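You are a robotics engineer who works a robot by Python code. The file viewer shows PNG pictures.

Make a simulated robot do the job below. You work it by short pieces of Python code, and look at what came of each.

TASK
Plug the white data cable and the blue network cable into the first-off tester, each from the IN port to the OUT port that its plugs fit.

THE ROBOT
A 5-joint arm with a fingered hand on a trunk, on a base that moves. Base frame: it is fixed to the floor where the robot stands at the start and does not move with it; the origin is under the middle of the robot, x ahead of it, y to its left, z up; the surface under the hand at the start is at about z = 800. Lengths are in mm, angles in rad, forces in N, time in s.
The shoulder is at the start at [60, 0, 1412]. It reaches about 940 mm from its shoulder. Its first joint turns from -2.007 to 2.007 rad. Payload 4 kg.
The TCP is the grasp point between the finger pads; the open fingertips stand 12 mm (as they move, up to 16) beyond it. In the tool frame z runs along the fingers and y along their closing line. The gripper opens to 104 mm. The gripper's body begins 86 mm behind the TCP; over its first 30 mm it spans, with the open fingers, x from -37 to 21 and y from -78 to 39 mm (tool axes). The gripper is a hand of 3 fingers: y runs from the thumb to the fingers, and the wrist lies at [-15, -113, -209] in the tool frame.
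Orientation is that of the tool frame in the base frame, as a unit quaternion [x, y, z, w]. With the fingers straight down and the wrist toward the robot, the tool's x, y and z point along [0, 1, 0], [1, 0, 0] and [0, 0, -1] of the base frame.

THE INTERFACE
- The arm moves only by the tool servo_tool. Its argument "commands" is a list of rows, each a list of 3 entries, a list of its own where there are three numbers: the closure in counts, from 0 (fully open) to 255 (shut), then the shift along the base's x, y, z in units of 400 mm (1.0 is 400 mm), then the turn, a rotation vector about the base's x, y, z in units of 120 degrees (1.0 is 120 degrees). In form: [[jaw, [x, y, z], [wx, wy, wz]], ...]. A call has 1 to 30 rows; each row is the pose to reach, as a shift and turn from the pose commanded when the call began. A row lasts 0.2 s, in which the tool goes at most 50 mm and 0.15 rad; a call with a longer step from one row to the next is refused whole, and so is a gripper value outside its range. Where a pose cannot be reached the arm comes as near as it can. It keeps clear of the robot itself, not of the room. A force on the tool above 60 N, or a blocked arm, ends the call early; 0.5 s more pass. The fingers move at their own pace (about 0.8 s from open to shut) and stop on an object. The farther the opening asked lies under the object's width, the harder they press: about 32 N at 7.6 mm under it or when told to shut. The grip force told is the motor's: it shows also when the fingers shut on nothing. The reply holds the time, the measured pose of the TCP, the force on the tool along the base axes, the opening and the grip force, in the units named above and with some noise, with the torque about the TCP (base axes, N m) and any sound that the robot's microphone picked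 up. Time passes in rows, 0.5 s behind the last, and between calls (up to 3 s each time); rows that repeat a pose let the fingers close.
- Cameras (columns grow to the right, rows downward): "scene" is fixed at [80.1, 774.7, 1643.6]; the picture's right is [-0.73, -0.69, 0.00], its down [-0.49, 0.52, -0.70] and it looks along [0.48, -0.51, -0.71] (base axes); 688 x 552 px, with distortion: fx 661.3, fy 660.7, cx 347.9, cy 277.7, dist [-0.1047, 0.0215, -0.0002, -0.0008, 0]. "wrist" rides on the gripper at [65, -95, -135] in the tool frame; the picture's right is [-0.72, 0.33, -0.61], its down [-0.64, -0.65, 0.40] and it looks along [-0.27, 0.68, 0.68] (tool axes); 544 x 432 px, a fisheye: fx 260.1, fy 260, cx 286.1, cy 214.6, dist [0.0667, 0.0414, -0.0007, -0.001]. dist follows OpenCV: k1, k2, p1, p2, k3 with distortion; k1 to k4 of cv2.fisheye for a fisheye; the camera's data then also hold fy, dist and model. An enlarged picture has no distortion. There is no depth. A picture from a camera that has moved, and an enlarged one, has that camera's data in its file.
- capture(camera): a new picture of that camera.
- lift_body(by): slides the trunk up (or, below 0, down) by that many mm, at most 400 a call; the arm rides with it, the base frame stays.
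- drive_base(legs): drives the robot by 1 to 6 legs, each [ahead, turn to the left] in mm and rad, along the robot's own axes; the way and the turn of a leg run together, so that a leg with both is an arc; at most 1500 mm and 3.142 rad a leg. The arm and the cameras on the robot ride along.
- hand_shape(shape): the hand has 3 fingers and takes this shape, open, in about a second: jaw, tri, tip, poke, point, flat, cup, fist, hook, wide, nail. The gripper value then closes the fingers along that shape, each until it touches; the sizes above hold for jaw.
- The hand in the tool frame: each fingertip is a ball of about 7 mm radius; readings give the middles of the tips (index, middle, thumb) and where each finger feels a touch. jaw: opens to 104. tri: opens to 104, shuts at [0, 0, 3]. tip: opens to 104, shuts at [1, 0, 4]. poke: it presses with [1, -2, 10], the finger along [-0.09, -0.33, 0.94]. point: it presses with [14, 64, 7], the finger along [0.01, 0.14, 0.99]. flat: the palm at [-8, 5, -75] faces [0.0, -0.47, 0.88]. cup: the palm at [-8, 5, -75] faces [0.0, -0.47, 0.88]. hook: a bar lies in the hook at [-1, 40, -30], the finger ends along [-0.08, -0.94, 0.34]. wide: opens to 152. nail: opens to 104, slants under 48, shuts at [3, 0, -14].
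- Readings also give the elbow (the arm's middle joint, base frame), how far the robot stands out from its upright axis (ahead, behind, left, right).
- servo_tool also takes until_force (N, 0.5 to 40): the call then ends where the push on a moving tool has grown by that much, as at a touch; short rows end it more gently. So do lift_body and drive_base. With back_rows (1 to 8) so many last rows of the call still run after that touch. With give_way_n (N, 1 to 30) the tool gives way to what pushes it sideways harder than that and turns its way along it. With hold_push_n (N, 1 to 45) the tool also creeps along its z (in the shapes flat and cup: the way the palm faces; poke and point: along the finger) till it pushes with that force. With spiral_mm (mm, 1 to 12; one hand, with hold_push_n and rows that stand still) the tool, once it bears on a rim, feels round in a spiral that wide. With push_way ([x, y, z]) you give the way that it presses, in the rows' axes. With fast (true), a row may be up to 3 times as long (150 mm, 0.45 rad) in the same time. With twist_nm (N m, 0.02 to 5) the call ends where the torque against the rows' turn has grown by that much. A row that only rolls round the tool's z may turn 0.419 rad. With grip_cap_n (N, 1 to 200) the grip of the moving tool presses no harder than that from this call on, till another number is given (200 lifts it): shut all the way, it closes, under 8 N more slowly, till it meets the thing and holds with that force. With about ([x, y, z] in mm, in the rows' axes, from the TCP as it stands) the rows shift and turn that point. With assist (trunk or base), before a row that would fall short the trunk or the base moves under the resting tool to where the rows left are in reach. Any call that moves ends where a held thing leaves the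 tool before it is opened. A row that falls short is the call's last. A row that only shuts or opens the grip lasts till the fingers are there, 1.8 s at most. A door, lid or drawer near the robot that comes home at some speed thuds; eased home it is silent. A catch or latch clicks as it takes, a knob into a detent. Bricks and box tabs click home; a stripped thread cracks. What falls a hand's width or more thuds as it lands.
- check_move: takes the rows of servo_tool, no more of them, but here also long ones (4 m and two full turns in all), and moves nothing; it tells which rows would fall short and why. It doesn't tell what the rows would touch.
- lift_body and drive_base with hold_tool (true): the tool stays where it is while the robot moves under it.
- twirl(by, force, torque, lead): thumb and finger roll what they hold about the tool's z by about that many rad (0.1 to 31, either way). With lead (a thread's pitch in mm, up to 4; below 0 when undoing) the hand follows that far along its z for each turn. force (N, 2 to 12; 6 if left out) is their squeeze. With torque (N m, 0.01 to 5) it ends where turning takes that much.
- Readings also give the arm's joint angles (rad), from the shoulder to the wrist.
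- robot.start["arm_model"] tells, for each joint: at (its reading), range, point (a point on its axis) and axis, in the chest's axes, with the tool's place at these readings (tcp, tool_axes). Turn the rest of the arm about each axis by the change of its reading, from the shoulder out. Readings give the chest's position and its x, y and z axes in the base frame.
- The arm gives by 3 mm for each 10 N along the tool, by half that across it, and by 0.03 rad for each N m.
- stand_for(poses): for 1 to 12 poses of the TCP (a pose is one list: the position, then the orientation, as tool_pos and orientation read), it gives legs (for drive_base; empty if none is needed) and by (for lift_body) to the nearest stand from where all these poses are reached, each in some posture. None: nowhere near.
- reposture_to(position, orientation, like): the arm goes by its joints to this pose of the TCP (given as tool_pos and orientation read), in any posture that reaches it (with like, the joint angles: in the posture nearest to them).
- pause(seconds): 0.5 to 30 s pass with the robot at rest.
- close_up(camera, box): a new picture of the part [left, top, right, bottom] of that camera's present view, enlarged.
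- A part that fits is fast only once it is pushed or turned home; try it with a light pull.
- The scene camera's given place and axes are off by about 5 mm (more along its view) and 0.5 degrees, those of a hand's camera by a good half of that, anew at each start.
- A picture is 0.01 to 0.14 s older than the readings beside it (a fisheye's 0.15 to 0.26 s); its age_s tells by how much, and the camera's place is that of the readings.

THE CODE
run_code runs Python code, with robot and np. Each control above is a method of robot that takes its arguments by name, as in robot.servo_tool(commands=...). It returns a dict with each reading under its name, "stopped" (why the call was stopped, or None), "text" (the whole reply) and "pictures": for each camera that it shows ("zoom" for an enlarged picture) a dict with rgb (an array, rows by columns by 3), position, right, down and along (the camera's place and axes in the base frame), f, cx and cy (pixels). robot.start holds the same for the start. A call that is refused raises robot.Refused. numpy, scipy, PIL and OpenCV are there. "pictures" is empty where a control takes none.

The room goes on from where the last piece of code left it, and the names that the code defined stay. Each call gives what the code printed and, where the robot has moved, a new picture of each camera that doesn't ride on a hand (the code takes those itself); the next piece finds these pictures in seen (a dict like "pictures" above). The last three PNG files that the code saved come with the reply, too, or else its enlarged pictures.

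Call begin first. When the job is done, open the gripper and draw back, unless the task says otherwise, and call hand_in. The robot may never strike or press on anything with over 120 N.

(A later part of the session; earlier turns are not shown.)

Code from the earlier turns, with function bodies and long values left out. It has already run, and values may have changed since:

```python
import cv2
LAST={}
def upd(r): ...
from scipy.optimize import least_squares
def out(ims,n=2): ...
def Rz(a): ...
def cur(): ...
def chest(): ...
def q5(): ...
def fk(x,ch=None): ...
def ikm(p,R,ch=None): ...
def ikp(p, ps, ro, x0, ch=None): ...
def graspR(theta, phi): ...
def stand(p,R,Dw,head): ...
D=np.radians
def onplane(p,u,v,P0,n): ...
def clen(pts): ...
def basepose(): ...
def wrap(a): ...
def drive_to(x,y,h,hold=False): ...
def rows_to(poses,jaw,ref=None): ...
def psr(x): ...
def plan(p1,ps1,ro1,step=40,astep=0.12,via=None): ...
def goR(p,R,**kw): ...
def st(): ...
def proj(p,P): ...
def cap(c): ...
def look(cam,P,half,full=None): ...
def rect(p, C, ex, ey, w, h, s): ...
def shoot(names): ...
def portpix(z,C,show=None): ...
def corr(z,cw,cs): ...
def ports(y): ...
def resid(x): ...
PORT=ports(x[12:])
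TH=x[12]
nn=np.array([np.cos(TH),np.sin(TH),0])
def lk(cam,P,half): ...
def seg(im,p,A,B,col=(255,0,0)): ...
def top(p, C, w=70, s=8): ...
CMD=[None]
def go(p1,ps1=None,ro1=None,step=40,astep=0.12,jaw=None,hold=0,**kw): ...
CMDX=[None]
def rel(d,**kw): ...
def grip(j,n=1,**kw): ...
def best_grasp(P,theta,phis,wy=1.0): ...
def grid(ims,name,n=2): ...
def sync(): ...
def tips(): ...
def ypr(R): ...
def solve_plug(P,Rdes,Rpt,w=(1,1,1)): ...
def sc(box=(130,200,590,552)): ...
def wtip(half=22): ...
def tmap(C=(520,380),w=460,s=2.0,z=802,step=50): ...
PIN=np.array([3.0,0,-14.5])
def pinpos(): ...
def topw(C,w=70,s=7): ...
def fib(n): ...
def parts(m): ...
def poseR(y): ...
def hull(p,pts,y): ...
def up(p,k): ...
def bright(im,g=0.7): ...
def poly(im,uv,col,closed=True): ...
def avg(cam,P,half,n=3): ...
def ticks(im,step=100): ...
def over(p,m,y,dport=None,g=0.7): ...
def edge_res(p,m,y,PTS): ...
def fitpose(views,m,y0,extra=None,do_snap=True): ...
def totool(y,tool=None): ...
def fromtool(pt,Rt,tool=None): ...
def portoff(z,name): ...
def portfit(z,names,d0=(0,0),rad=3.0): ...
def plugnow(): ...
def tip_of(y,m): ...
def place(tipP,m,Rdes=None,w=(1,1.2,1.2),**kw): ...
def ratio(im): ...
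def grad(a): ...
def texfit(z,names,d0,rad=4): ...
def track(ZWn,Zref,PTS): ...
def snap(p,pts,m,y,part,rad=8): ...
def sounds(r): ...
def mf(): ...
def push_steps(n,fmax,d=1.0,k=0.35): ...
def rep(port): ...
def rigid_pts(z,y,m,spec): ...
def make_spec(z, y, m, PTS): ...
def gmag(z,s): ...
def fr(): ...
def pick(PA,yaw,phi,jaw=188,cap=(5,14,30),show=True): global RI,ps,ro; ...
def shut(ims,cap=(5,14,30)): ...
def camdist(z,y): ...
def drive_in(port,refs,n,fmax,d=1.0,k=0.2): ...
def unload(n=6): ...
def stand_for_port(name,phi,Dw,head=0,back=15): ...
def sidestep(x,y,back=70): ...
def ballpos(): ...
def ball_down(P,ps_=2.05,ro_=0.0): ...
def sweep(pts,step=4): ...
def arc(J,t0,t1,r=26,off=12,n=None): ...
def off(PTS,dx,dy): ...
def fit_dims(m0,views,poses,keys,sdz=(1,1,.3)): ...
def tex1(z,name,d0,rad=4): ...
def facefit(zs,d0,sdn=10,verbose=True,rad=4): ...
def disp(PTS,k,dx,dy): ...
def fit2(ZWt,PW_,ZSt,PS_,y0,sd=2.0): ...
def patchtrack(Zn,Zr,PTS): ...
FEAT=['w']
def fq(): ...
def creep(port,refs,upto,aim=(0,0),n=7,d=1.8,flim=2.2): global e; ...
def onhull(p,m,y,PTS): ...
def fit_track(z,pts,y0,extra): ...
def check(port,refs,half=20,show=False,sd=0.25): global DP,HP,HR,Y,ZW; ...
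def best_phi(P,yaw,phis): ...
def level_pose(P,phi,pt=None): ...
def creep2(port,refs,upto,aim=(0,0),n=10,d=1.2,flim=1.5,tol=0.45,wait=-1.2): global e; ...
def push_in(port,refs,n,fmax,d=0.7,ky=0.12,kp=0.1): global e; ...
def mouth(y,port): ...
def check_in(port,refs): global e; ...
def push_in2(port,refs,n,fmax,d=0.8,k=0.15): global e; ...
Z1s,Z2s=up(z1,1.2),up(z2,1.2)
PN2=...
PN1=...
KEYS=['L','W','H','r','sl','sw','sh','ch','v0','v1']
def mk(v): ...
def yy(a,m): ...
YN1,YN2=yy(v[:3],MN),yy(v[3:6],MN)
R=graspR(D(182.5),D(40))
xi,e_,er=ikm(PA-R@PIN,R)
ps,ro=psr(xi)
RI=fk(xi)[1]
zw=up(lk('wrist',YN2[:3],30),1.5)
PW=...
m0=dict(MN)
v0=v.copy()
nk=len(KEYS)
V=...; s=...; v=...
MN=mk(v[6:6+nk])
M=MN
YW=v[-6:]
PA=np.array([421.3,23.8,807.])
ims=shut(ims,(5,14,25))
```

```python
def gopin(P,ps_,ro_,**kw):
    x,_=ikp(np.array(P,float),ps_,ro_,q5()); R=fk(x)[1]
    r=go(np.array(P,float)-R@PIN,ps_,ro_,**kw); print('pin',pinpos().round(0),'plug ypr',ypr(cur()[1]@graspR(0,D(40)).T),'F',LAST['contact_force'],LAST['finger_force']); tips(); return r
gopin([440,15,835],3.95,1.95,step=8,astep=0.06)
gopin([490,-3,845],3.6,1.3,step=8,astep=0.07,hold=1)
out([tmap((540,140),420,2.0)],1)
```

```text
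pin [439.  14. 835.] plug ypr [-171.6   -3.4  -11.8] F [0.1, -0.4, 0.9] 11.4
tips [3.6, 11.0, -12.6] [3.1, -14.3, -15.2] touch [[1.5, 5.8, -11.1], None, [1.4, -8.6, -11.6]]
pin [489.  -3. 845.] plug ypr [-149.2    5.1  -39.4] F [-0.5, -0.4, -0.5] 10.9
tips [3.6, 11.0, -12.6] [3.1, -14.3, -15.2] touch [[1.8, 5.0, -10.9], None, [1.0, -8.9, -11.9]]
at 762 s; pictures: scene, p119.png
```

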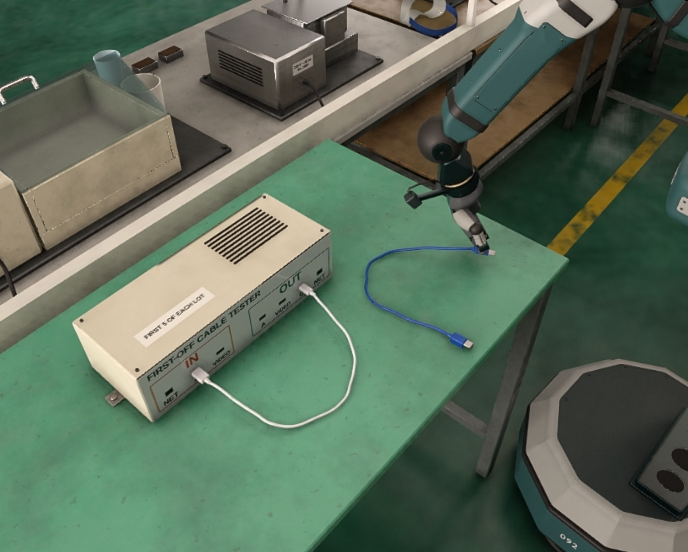

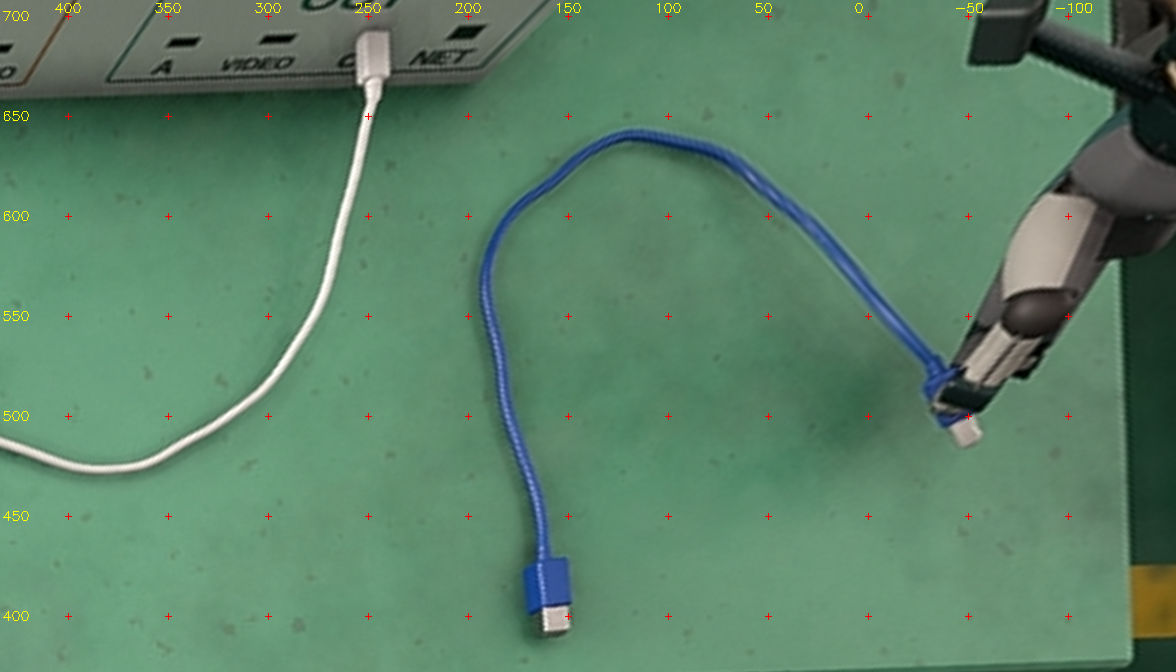

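```python
gopin([560,-20,845],3.2,0.65,step=8,astep=0.07,hold=1)
a=tmap((540,140),420,1.4)
gopin([610,0,845],2.95,0.25,step=8,astep=0.07,hold=1)
out([a,tmap((540,140),420,1.4)],2)
```

```text
pin [560. -20. 846.] plug ypr [-121.3   27.9  -46.2] F [-0.1, -0.4, -0.2] 11.3
tips [2.8, 10.8, -12.8] [1.9, -14.3, -14.7] touch [[0.8, 5.7, -10.5], None, [1.5, -9.3, -11.9]]
pin [610.  -1. 845.] plug ypr [-92.2  37.6 -34.1] F [-0.7, -0.1, -0.6] 11.4
tips [2.8, 10.8, -12.8] [1.9, -14.3, -14.7] touch [[1.3, 6.1, -11.0], None, [-0.8, -8.6, -12.5]]
at 767 s; pictures: scene, p120.png
```

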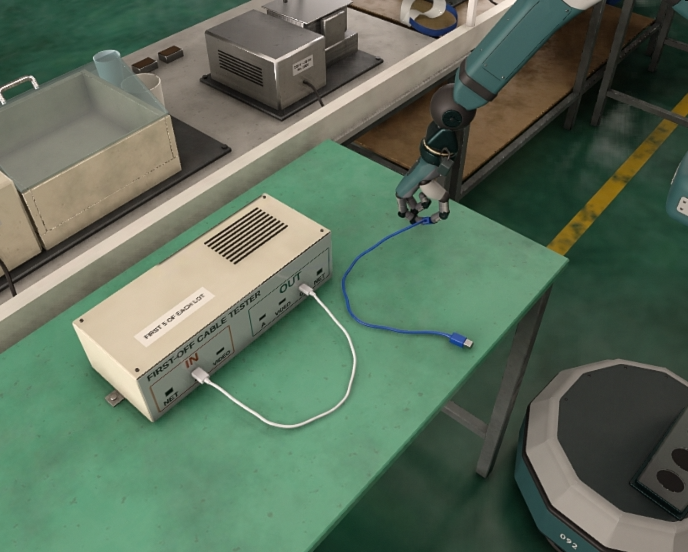

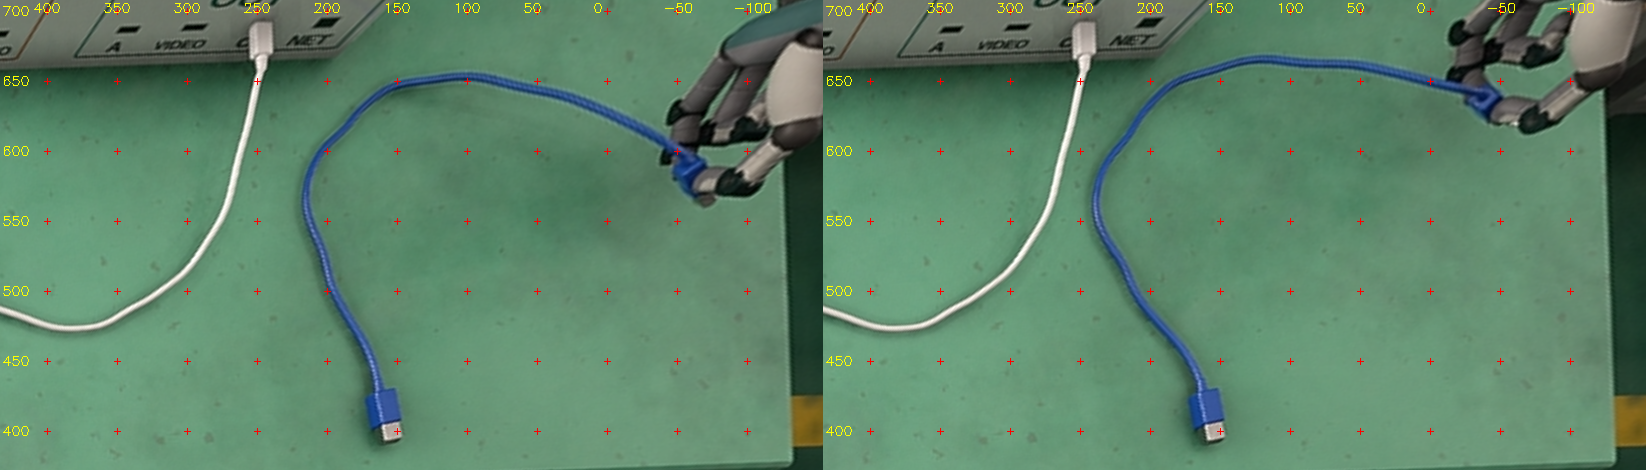

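```python
gopin([660,-30,845],2.7,-0.2,step=8,astep=0.07,hold=1)
a=tmap((560,140),420,1.4)
gopin([690,-20,840],2.35,-0.75,step=8,astep=0.07,hold=1)
out([a,tmap((560,140),420,1.4)],2)
```

```text
pin [660. -30. 845.] plug ypr [-60.2  34.2 -14.8] F [-0.1, -0.6, -0.9] 11.9
tips [2.8, 10.8, -12.8] [1.9, -14.3, -14.7] touch [[1.3, 5.9, -10.5], None, [0.2, -9.6, -11.1]]
pin [690. -21. 839.] plug ypr [-27.1  11.   -0.2] F [-0.4, -0.1, -0.8] 10.7
tips [3.0, 10.6, -14.0] [1.9, -14.3, -14.7] touch [[1.2, 6.3, -11.2], None, [1.2, -8.7, -11.2]]
at 772 s; pictures: scene, p121.png
```

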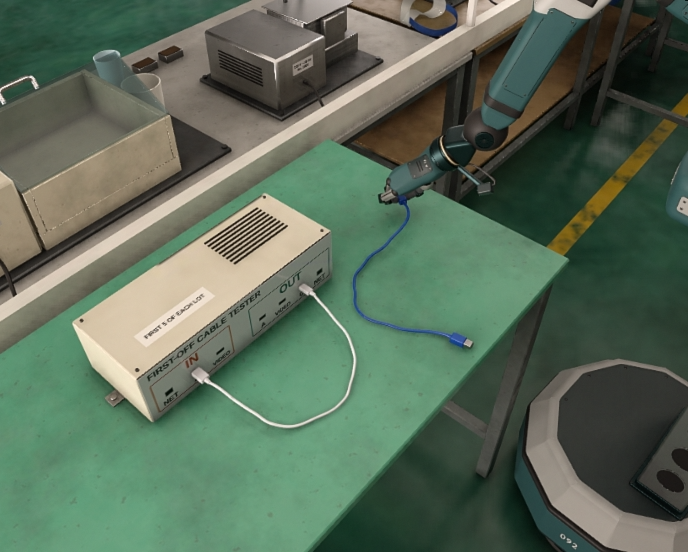

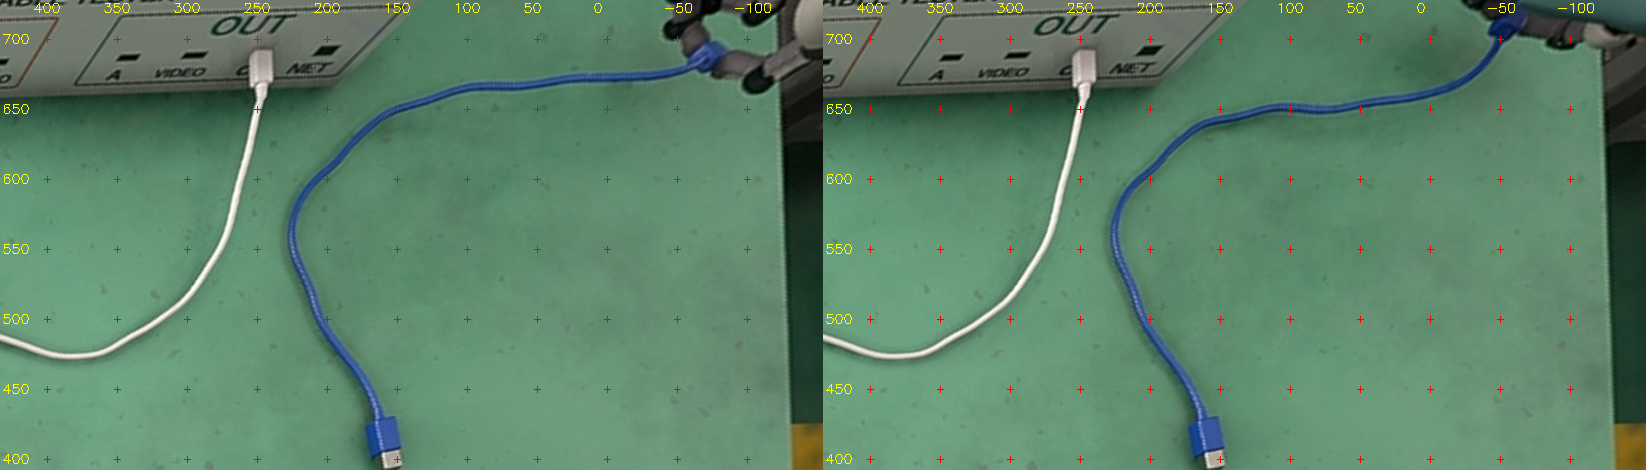

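```python
def setdown(P,phi,jaw=180):
    x_,R_,yw,er=level_pose(np.array([P[0],P[1],815.]),phi); print('yaw',round(yw,1),er.round(1)); a,b=psr(x_)
    gopin([P[0],P[1],828],a,b,step=10,astep=0.06); gopin([P[0],P[1],815],a,b,step=5,hold=1)
    r=rel([0,0,-12],step=1,until_force=2); print(pinpos().round(1)); ims=[wtip(25)]
    r=grip(jaw,3); print(sounds(r)); ims.append(wtip(25))
    rel([0,0,20],step=6); rel([0,0,50],step=20)
    return ims
ims=setdown([715,45],40)
out([bright(i['rgb'],0.8) for i in ims],2)
go([560,40,960],3.14,0.55,step=30)
out([tmap((580,140),420,1.8)],1)
```

```text
yaw -15.0 [ 0. -0.  0.]
pin [716.  45. 828.] plug ypr [-15.3   0.2   0.3] F [-0.3, -0.5, -1.2] 11.5
tips [3.0, 10.6, -14.0] [1.9, -14.3, -14.7] touch [[0.8, 6.2, -11.7], None, [0.5, -9.2, -11.2]]
pin [716.  45. 815.] plug ypr [-15.3   0.2   0.3] F [0.4, -0.3, 0.2] 11.2
tips [3.0, 10.6, -14.0] [1.9, -14.3, -14.7] touch [[1.3, 6.3, -11.2], None, [0.0, -9.4, -10.7]]
STOP stopped in row 8: the force on the tool changed by as much as was asked; the commanded pose now lies on the row's line, as far along as the tool got
[715.6  45.4 809. ]
[]
at 785 s; pictures: scene, p122.png, p123.png
```

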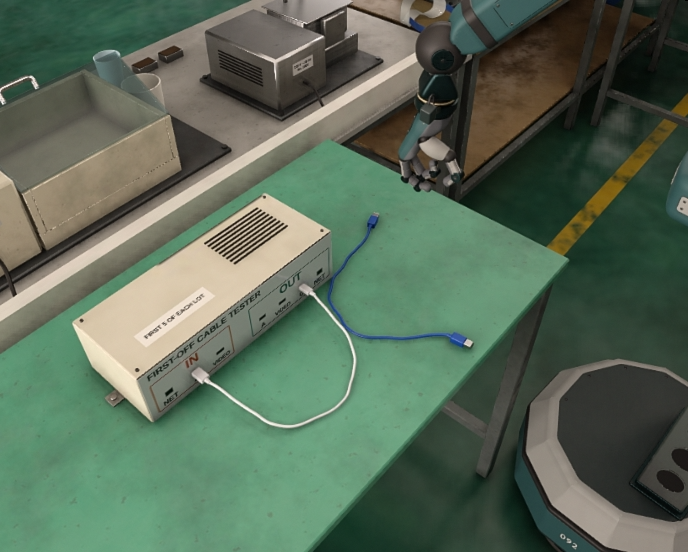

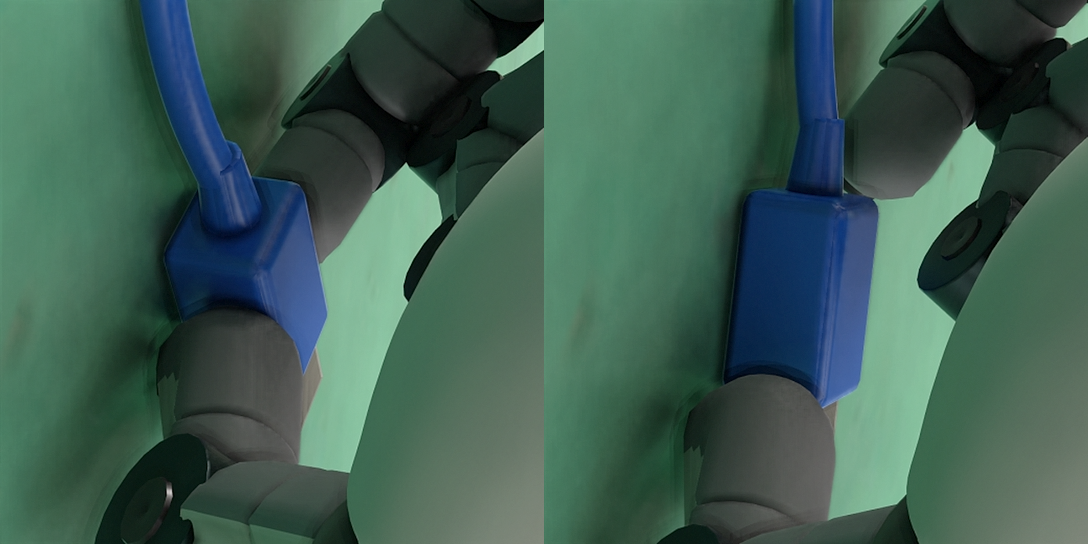

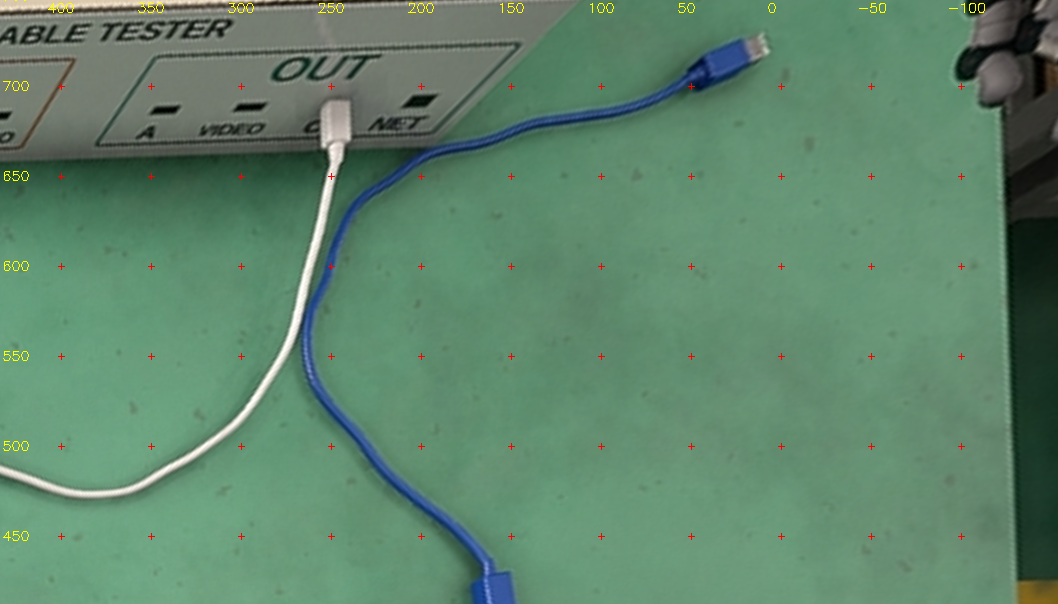

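```python
def bluefit(y0,cam='scene',half=26,show=True):
    # fit a flat-lying blue plug to the blue mask + edges
    z=up(avg(cam,np.array(y0[:3],float),half,2),1.3)
    im=cv2.GaussianBlur(z['rgb'].astype(np.float32),(0,0),1.0); B=im[...,2]-im[...,1]; mask=np.clip((B+5)/30,0,1).astype(np.float32)
    def score(a):
        y=np.array([a[0],a[1],800+MN['H']/2,a[2],0,0]); P=parts(MN)
        r=np.zeros(mask.shape,np.uint8)
        for k in ['body','sleeve']: cv2.fillConvexPoly(r,np.round(hull(z,P[k],y)[0]*16).astype(np.int32),255,cv2.LINE_AA,4)
        cv2.fillConvexPoly(r,np.round(hull(z,P['shell'],y)[0]*16).astype(np.int32),0,cv2.LINE_AA,4)
        if (z['position']-y[:3])@poseR(y)[:,0]<MN['L']/2: cv2.fillConvexPoly(r,np.round(hull(z,P['body'],y)[0]*16).astype(np.int32),255,cv2.LINE_AA,4)
        return -((r/255.)*(2*mask-1)).sum()
    from scipy.optimize import minimize
    best=None
    for dy in [-15,0,15]:
        a0=np.array([y0[0],y0[1],y0[3]+dy]); s=minimize(score,a0,method='Nelder-Mead',options=dict(initial_simplex=np.r_[[a0],a0+np.diag([4,4,8])],xatol=0.05,fatol=1,maxfev=250))
        if best is None or s.fun<best.fun: best=s
    a=best.x; y=np.array([a[0],a[1],800+MN['H']/2,a[2],0,0]); print('blue plug',y.round(1))
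    return y,over(z,MN,y,None,1)
YN1,a=bluefit([412,160,806,188]); YN2,b=bluefit([708,35,806,-68])
out([a,b],2)
PA=YN1[:3]-2*poseR(YN1)[:,0]; PA[2]=807
print(best_phi(PA,YN1[3],range(20,56,2)))
```

```text
blue plug [413.3 162.9 806.4 189.9   0.    0. ]
blue plug [707.3  38.4 806.4 -66.4   0.    0. ]
(np.float64(2.581616890735714), 32, array([-1.12733806,  1.73086439,  0.22      ,  1.99452723,  2.31179582]))
at 785 s; pictures: p124.png
```

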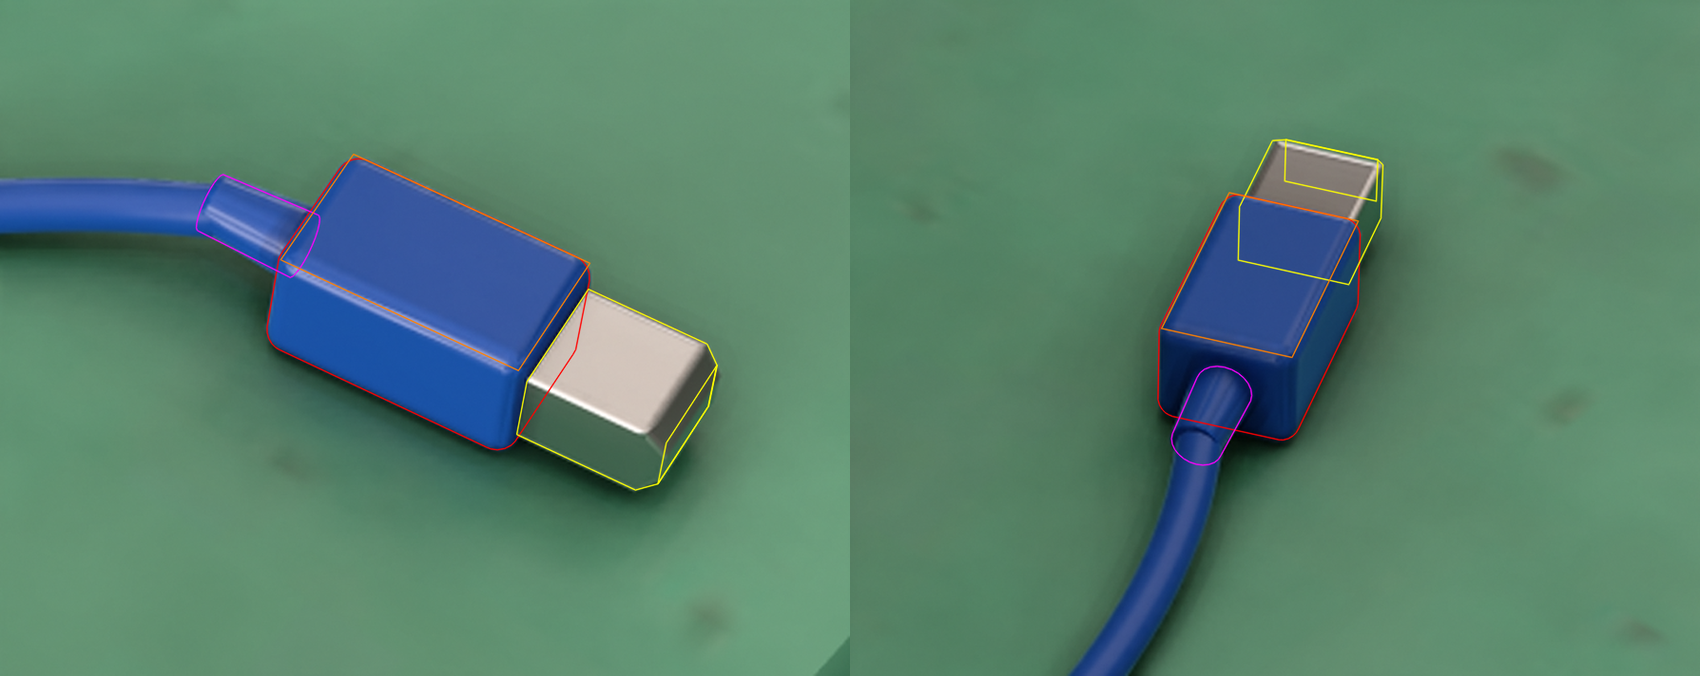

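```python
ch0=chest()
for zt in [1000,1050,1100,1150]:
    for ph in [24,28,32,36]:
        ch=(ch0[0]+[0,0,zt-ch0[0][2]],ch0[1])
        R=graspR(D(YN1[3]),D(ph)); x_,e_,er=ikm(PA-R@PIN,R,ch); print(zt,ph,x_.round(2),round(e_,1),er.round(1),np.round(psr(x_),2))
```

```text
1000 24 [-1.13  1.14  0.86  1.89  2.4 ] 0.5 [ 2.   3.8 -4.4] [3.89 2.4 ]
1000 28 [-1.13  1.19  0.79  1.95  2.35] 0.3 [ 1.2  2.3 -2.9] [3.93 2.35]
1000 32 [-1.13  1.22  0.73  2.01  2.31] 0.2 [ 1.   0.8 -1.3] [3.96 2.31]
1000 36 [-1.13  1.22  0.73  2.01  2.27] 0.6 [ 2.4 -1.5  0.1] [3.96 2.27]
1050 24 [-1.13  1.23  0.84  1.82  2.4 ] 0.5 [ 2.   3.8 -4.4] [3.89 2.4 ]
1050 28 [-1.13  1.28  0.76  1.89  2.35] 0.3 [ 1.2  2.3 -2.9] [3.93 2.35]
1050 32 [-1.13  1.33  0.67  1.97  2.31] 0.2 [ 0.5  1.  -1.4] [3.97 2.31]
1050 36 [-1.13  1.36  0.62  2.01  2.27] 0.3 [ 1.1 -0.8  0.2] [3.99 2.27]
1100 24 [-1.13  1.33  0.78  1.78  2.4 ] 0.5 [ 2.   3.8 -4.4] [3.89 2.4 ]
1100 28 [-1.13  1.39  0.69  1.85  2.35] 0.3 [ 1.2  2.3 -2.9] [3.93 2.35]
1100 32 [-1.13  1.45  0.57  1.95  2.31] 0.2 [ 0.5  1.  -1.4] [3.97 2.31]
1100 36 [-1.13  1.5   0.48  2.01  2.27] 0.2 [ 0.8 -0.7  0.2] [3.99 2.27]
1150 24 [-1.13  1.47  0.66  1.76  2.4 ] 0.5 [ 2.   3.8 -4.4] [3.89 2.4 ]
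1150 28 [-1.13  1.53  0.54  1.85  2.35] 0.3 [ 1.2  2.3 -2.9] [3.93 2.35]
1150 32 [-1.13  1.66  0.3   2.01  2.31] 0.2 [ 0.5  1.  -1.4] [3.97 2.31]
1150 36 [-1.13  1.66  0.3   2.01  2.27] 0.6 [ 1.9 -1.3  0.1] [3.97 2.27]
at 785 s; pictures: none, as the robot has not moved
```

```python
go([520,100,1060],3.14,0.55,step=35)
r=upd(robot.lift_body(by=-105)); CMD[0]=None; CMDX[0]=None; st()
R=graspR(D(YN1[3]),D(31)); xi,e_,er=ikm(PA-R@PIN,R); print(xi.round(2),er.round(1)); ps,ro=psr(xi); RI=fk(xi)[1]
go([430,150,900],3.7,1.8,step=30)
go(PA+[0,0,22]-RI@PIN,ps,ro,step=20,hold=2); st(); print(pinpos().round(1))
zw=up(wtip(28),1.5)
out([over(zw,MN,YN1,None)],1)
```

```text
pos [519.1, 101.2, 956.2] q [-0.857  0.62   1.435  1.084  0.552] F [0.4, 0.8, 0.1] T [-0.01, 0.01, -0.01] gap 32.0 0.1 chest [114.7, -311.0, 1068.0]
[-1.13  1.36  0.66  1.94  2.32] [ 0.7  1.3 -1.8]
pos [406.4, 162.3, 818.1] q [-1.127  1.312  0.689  1.958  2.316] F [-0.26, 0.48, 0.57] T [-0.02, 0.01, 0.0] gap 32.0 0.0 chest [114.6, -311.0, 1068.0]
[416.6 163.6 828.8]
at 793 s; pictures: scene, p125.png
```

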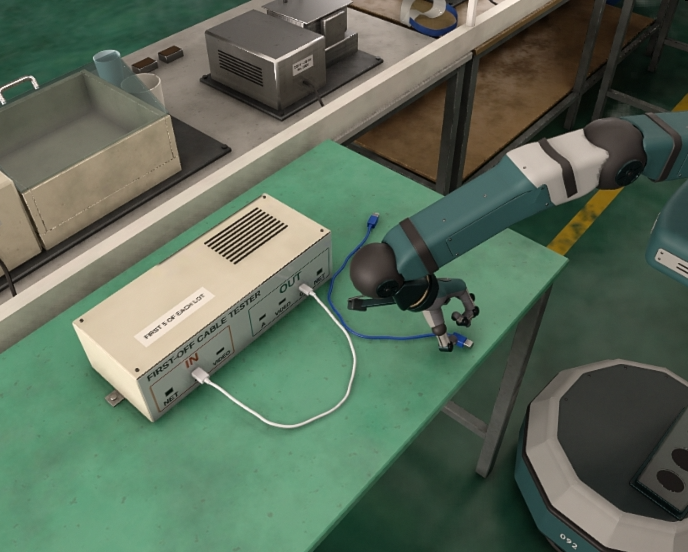

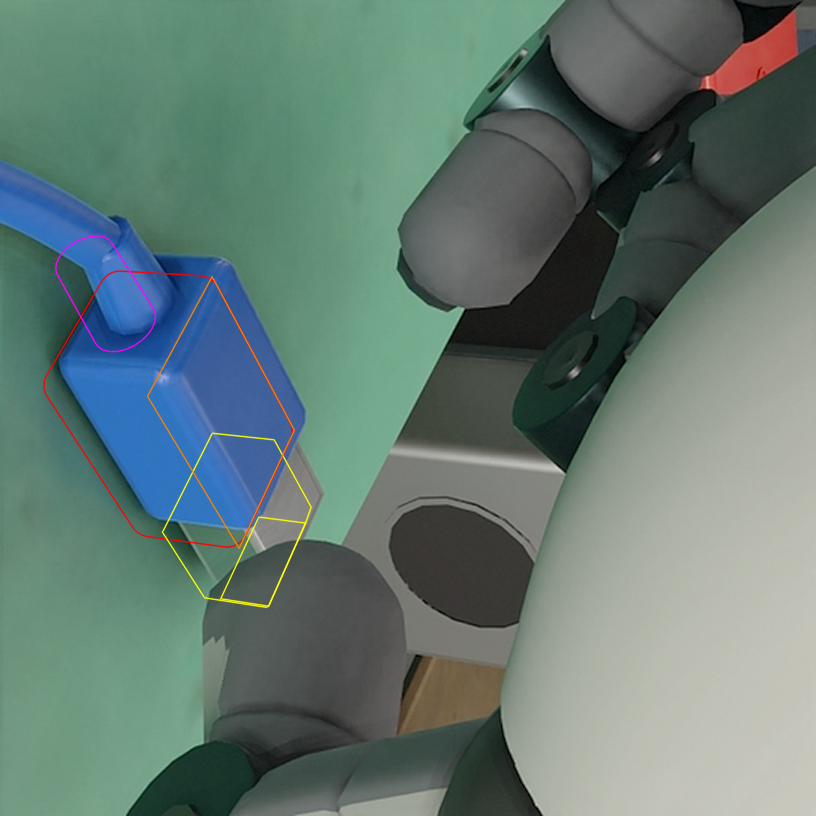

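```python
sync(); rel(np.r_[(PA-pinpos())[:2]*0.7,-10],step=4)
r=rel([0,0,-18],step=1,until_force=2.5); print(pinpos().round(1)); tips()
ims=[wtip(25)]
ims=shut(ims,(5,14,25))
r=rel([0,0,12],step=4,hold=2); st(); tips()
ims.append(wtip(25))
out([bright(i['rgb'],0.8) for i in ims],3)
```

```text
STOP stopped in row 14: the force on the tool changed by as much as was asked; the commanded pose now lies on the row's line, as far along as the tool got
[416.4 163.5 808.7]
tips [1.6, 22.4, -14.1] [1.8, -22.8, -15.2] touch [[5.8, 18.2, -5.4], None, None]
pos [406.6, 162.0, 798.0] q [-1.127  1.353  0.67   1.936  2.316] F [-0.32, -0.1, 2.54] T [-0.01, -0.05, -0.01] gap 10.7 4.2 chest [114.5, -311.0, 1068.1]
tips [3.2, 11.3, -14.0] [1.9, -15.3, -15.4] touch [[3.8, 5.8, -9.6], None, [2.7, -9.4, -13.3]]
pos [405.8, 161.8, 797.5] q [-1.127  1.353  0.67   1.936  2.316] F [-0.38, 0.62, 4.54] T [0.02, -0.08, 0.01] gap 9.4 25.5 chest [114.5, -311.1, 1068.0]
tips [3.3, 11.8, -12.8] [3.9, -14.4, -15.4] touch [[-0.2, 5.9, -9.0], None, [0.9, -8.9, -9.8]]
pos [404.8, 160.6, 807.5] q [-1.127  1.325  0.695  1.939  2.316] F [0.14, -0.33, -0.31] T [0.0, 0.0, 0.03] gap 8.5 11.0 chest [114.7, -310.8, 1068.0]
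tips [3.9, 10.8, -13.0] [1.9, -14.4, -14.6] touch [[1.5, 6.0, -10.4], None, [1.3, -8.6, -11.1]]
at 801 s; pictures: scene, p126.png
```

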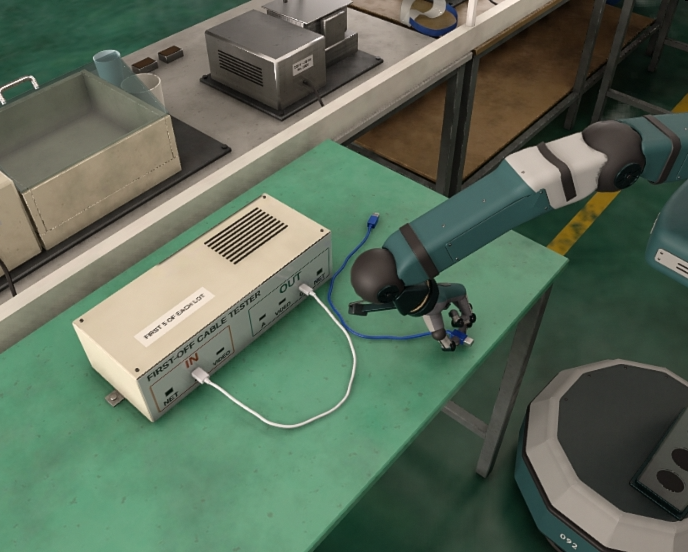

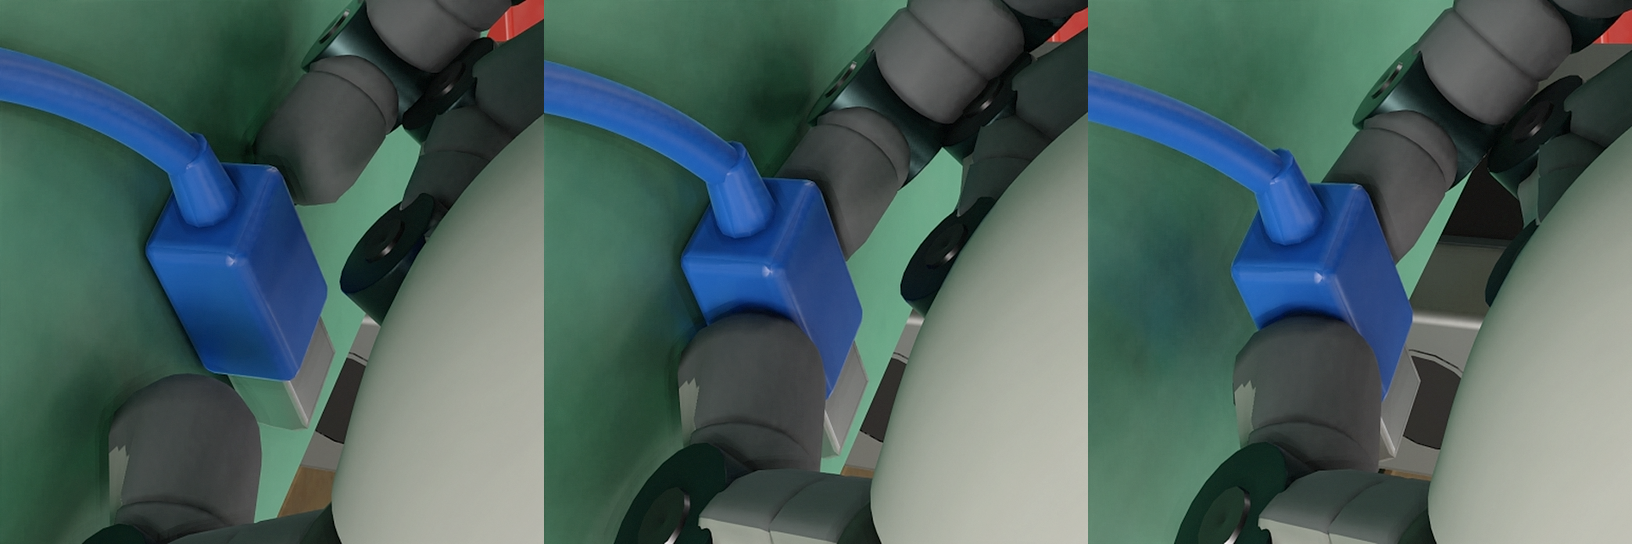

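```python
gopin([420,130,835],3.85,2.05,step=10,astep=0.07)
gopin([430,60,845],3.55,1.3,step=10,astep=0.08)
gopin([460,-10,845],3.14,0.5,step=10,astep=0.08,hold=1)
a=tmap((560,140),420,1.4)
gopin([520,-60,845],2.7,-0.2,step=10,astep=0.08,hold=1)
out([a,tmap((560,140),420,1.4)],2)
```

```text
pin [420. 130. 835.] plug ypr [-165.     3.9  -12.6] F [0.1, 0.2, -0.1] 11.2
tips [3.1, 10.6, -12.5] [2.8, -15.6, -13.5] touch [[0.9, 6.2, -10.0], None, [1.0, -8.7, -10.7]]
pin [430.  61. 845.] plug ypr [-138.1    7.8  -40. ] F [-0.5, 0.3, 0.4] 10.9
tips [3.1, 10.6, -12.5] [2.8, -15.6, -13.5] touch [[1.7, 6.2, -9.9], None, [1.3, -9.0, -11.3]]
pin [459. -10. 846.] plug ypr [-102.7   31.   -44.4] F [-0.4, 0.7, 0.2] 11.5
tips [3.1, 10.6, -12.5] [2.8, -15.6, -13.5] touch [[1.3, 5.9, -10.2], None, [0.6, -8.8, -9.8]]
pin [521. -59. 845.] plug ypr [-54.4  34.1 -14.5] F [-0.5, -0.5, -0.9] 10.9
tips [3.1, 10.6, -12.5] [2.8, -15.6, -13.5] touch [[1.4, 6.2, -10.0], None, [0.9, -9.1, -10.5]]
at 811 s; pictures: scene, p127.png
```

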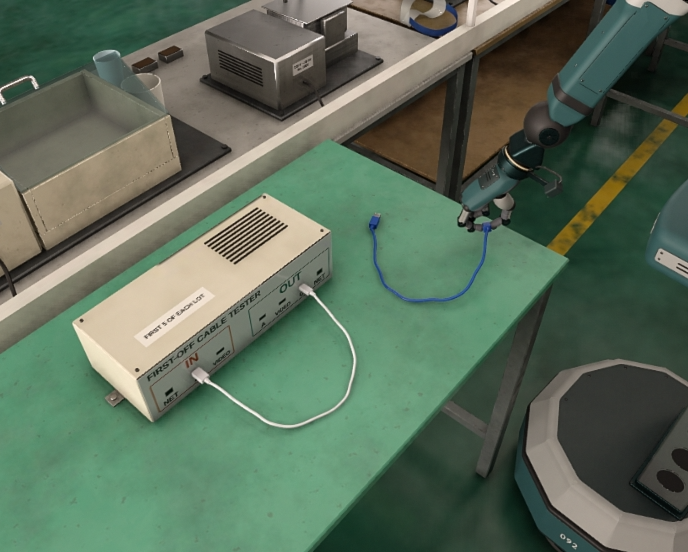

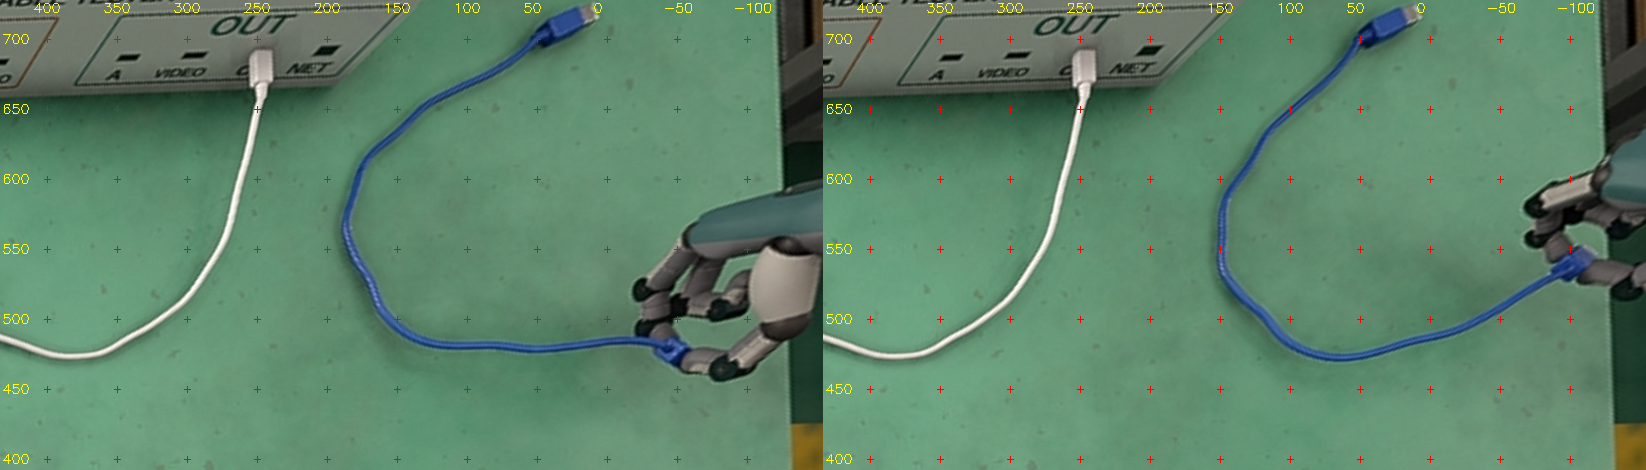

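```python
gopin([570,-70,840],2.4,-0.6,step=10,astep=0.08)
ims=setdown([600,-65],31)
go([560,-40,1000],2.3,-0.5,step=30)
YN1,a=bluefit([600,-65,806,-35]); YN2,b=bluefit([707,38,806,-62])
out([a,b],2)
out([tmap((580,140),420,1.8)],1)
```

```text
pin [570. -69. 838.] plug ypr [-31.4  17.6   0.4] F [0.0, 0.4, 0.0] 11.2
tips [3.1, 10.6, -12.5] [2.8, -15.6, -13.5] touch [[1.2, 5.4, -10.0], None, [2.4, -9.1, -9.9]]
yaw -24.7 [-0.  0.  0.]
pin [599. -66. 828.] plug ypr [-24.8   9.1   0.1] F [0.6, 0.2, -0.6] 11.0
tips [3.1, 10.6, -12.5] [1.9, -14.6, -13.8] touch [[0.7, 6.0, -8.3], None, [0.3, -9.4, -12.4]]
pin [599. -67. 815.] plug ypr [-25.    9.    0.1] F [-1.2, 0.1, 0.1] 11.5
tips [3.1, 10.6, -12.5] [1.9, -14.6, -13.8] touch [[-0.4, 5.4, -9.4], None, [0.1, -8.5, -12.5]]
STOP stopped in row 8: the force on the tool changed by as much as was asked; the commanded pose now lies on the row's line, as far along as the tool got
[599.4 -65.1 811.4]
[]
blue plug [597.2 -65.7 806.4 -30.7   0.    0. ]
blue plug [701.4  37.5 806.4 -59.2   0.    0. ]
at 823 s; pictures: scene, p128.png, p129.png
```

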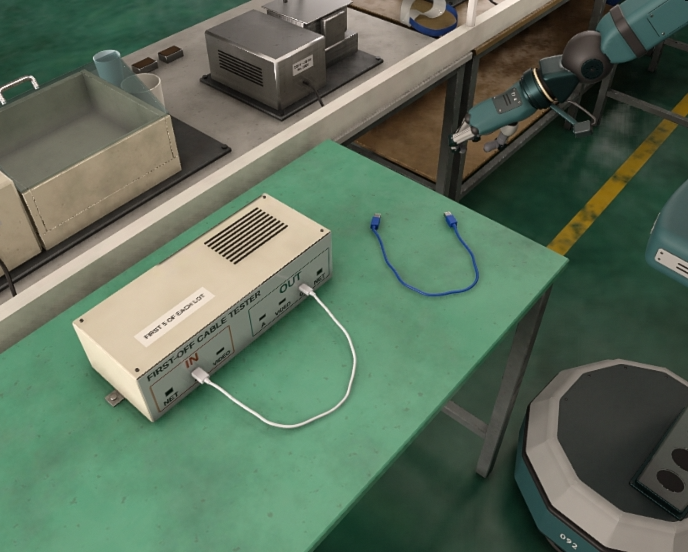

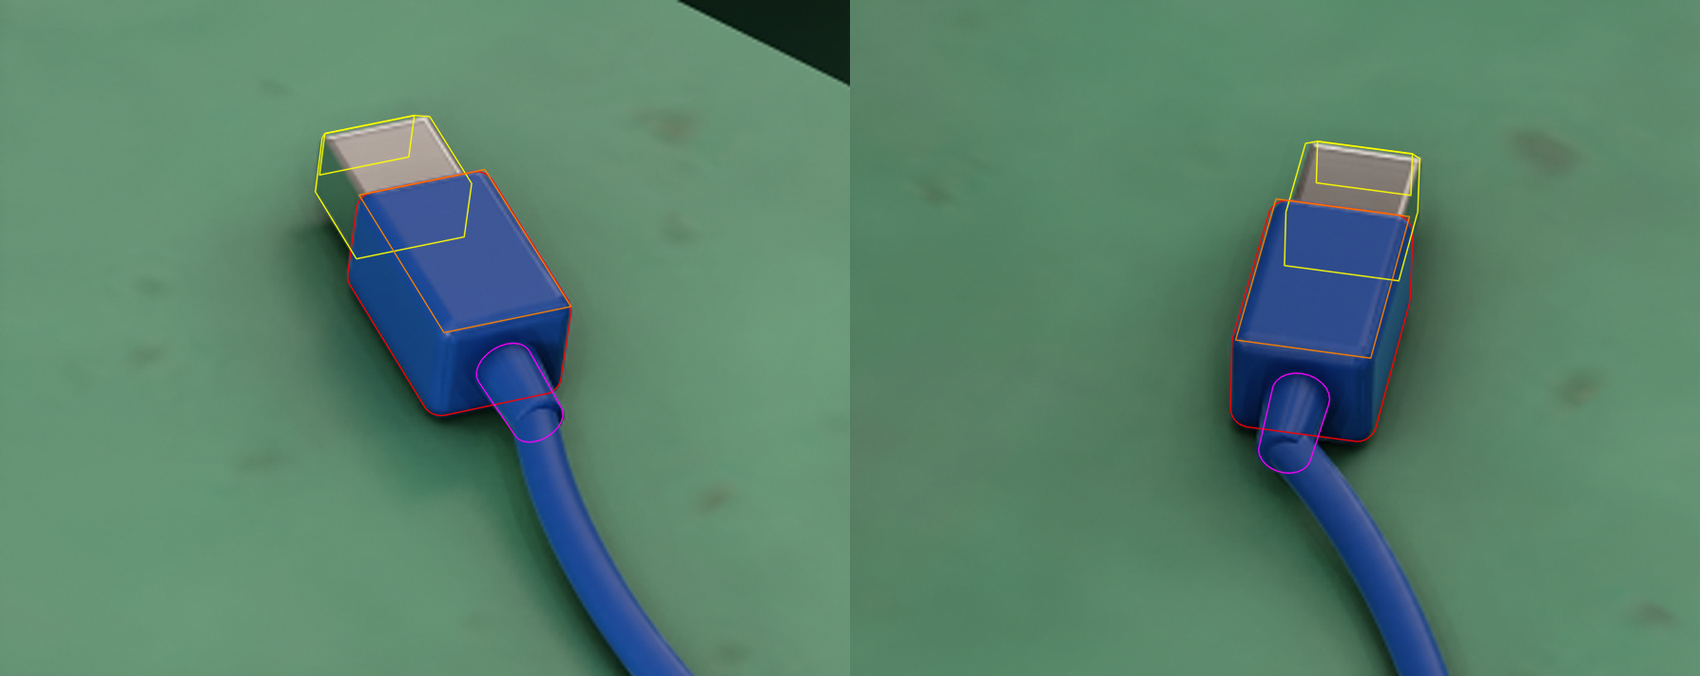

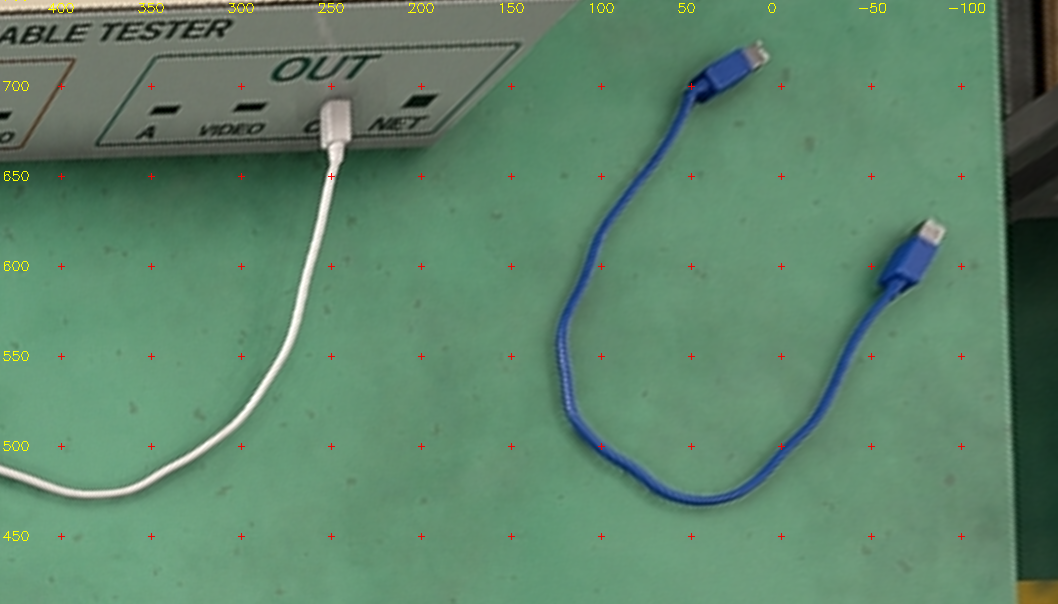

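```python
ch0=chest(); print(ch0,basepose())
def chest_at(x,y,h,zt):
    x0,y0,h0=basepose(); Rr=Rz(h-h0); c=ch0[0]-[x0,y0,0]; c=Rr@c+[x,y,0]; c[2]=zt
    return c,Rr@ch0[1]
for (bx,by) in [(40,-60),(50,-60),(60,-55),(60,-40),(70,-40)]:
  for zt in [1000,1060]:
    for ph in [42,45]:
        ch=chest_at(bx,by,0,zt); R=graspR(TH,D(ph)); o=[]
        for back in [45,12]:
            x_,e_,er=ikm(PORT['INNET']-back*nn-R@PIN,R,ch); o+=[x_.round(2),round(e_,1),er.round(1)]
        print(bx,by,zt,ph,*o)
```

```text
(array([ 114.7, -310.9, 1068. ]), array([[ 0.99928911,  0.03769958,  0.00010373],
       [-0.0376996 ,  0.9992891 ,  0.00019804],
       [-0.00009619, -0.00020181,  0.99999998]])) (np.float64(114.7), np.float64(-310.9), np.float64(-0.03770853455239978))
40 -60 1000 42 [-0.89  1.01  1.1   0.1  -0.97] 0.0 [0.2 0.3 0.5] [-0.86  1.1   0.93  0.17 -0.99] 0.0 [-0.3 -0.3 -0.6]
40 -60 1000 45 [-0.89  1.    1.14  0.03 -1.  ] 0.1 [0.7 0.9 1.6] [-0.86  1.08  0.98  0.11 -1.02] 0.0 [0.2 0.3 0.5]
40 -60 1060 42 [-0.89  1.12  1.08  0.01 -0.97] 0.0 [0.2 0.3 0.5] [-0.86  1.2   0.91  0.1  -0.99] 0.0 [-0.3 -0.3 -0.6]
40 -60 1060 45 [-0.89  1.11  1.11 -0.05 -1.  ] 0.1 [0.7 0.9 1.6] [-0.86  1.19  0.95  0.03 -1.02] 0.0 [0.2 0.3 0.5]
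50 -60 1000 42 [-0.9   0.99  1.14  0.08 -0.97] 0.1 [0.4 0.5 0.8] [-0.87  1.07  0.99  0.15 -0.99] 0.0 [-0.1 -0.2 -0.3]
50 -60 1000 45 [-0.9   0.98  1.18  0.01 -1.  ] 0.2 [0.9 1.1 2. ] [-0.87  1.06  1.03  0.08 -1.02] 0.1 [0.4 0.5 0.8]
50 -60 1060 42 [-0.9   1.1   1.12 -0.01 -0.97] 0.1 [0.4 0.5 0.8] [-0.87  1.18  0.96  0.07 -0.99] 0.0 [-0.1 -0.2 -0.3]
50 -60 1060 45 [-0.9   1.09  1.15 -0.07 -1.  ] 0.2 [0.9 1.1 2. ] [-0.87  1.17  1.    0.   -1.02] 0.1 [0.4 0.5 0.8]
60 -55 1000 42 [-0.91  0.96  1.2   0.04 -0.96] 0.1 [0.5 0.7 1. ] [-0.88  1.03  1.06  0.11 -0.98] 0.0 [-0.  -0.  -0.1]
60 -55 1000 45 [-0.91  0.95  1.24 -0.02 -1.  ] 0.2 [1.  1.3 2.2] [-0.88  1.02  1.1   0.05 -1.01] 0.1 [0.5 0.6 1. ]
60 -55 1060 42 [-0.91  1.07  1.18 -0.04 -0.96] 0.1 [0.5 0.7 1. ] [-0.88  1.14  1.04  0.03 -0.98] 0.0 [-0.  -0.  -0.1]
60 -55 1060 45 [-0.91  1.06  1.21 -0.1  -1.  ] 0.2 [1.  1.3 2.2] [-0.88  1.13  1.07 -0.03 -1.01] 0.1 [0.5 0.6 1. ]
60 -40 1000 42 [-0.9   0.92  1.27  0.01 -0.97] 0.1 [0.3 0.4 0.6] [-0.87  0.99  1.14  0.08 -0.99] 0.0 [-0.2 -0.3 -0.5]
60 -40 1000 45 [-0.9   0.92  1.3  -0.05 -1.  ] 0.1 [0.8 1.  1.7] [-0.87  0.99  1.17  0.01 -1.02] 0.0 [0.3 0.3 0.6]
60 -40 1060 42 [-0.9   1.03  1.25 -0.08 -0.97] 0.1 [0.3 0.4 0.6] [-0.87  1.1   1.12 -0.01 -0.99] 0.0 [-0.2 -0.3 -0.5]
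60 -40 1060 45 [-0.9   1.03  1.28 -0.14 -1.  ] 0.1 [0.8 1.  1.7] [-0.87  1.09  1.15 -0.07 -1.02] 0.0 [0.3 0.3 0.6]
70 -40 1000 42 [-0.91  0.91  1.31 -0.01 -0.96] 0.1 [0.5 0.6 1. ] [-0.88  0.97  1.18  0.06 -0.98] 0.0 [-0.1 -0.1 -0.1]
70 -40 1000 45 [-0.91  0.9   1.34 -0.07 -1.  ] 0.2 [1.  1.2 2.1] [-0.88  0.96  1.21 -0.01 -1.01] 0.1 [0.4 0.5 0.9]
70 -40 1060 42 [-0.91  1.02  1.29 -0.1  -0.96] 0.1 [0.5 0.6 1. ] [-0.88  1.08  1.16 -0.03 -0.98] 0.0 [-0.1 -0.1 -0.1]
70 -40 1060 45 [-0.91  1.01  1.32 -0.16 -1.  ] 0.2 [1.  1.2 2.1] [-0.88  1.07  1.19 -0.09 -1.01] 0.1 [0.4 0.5 0.9]
at 823 s; pictures: none, as the robot has not moved
```

```python
sidestep(55,-68,back=75); st()
print(basepose())
```

```text
None [-19.6   -64.2    -1.563]
None [ 54.1   -64.5    -0.024]
pos [494.3, 212.6, 997.2] q [-0.661  0.024  2.325 -0.042 -0.511] F [0.6, 0.4, 0.5] T [0.0, -0.02, -0.01] gap 31.2 0.1 chest [54.1, -64.5, 1069.6]
(np.float64(54.1), np.float64(-64.5), np.float64(-0.023702707150706617))
at 834 s; pictures: scene
```

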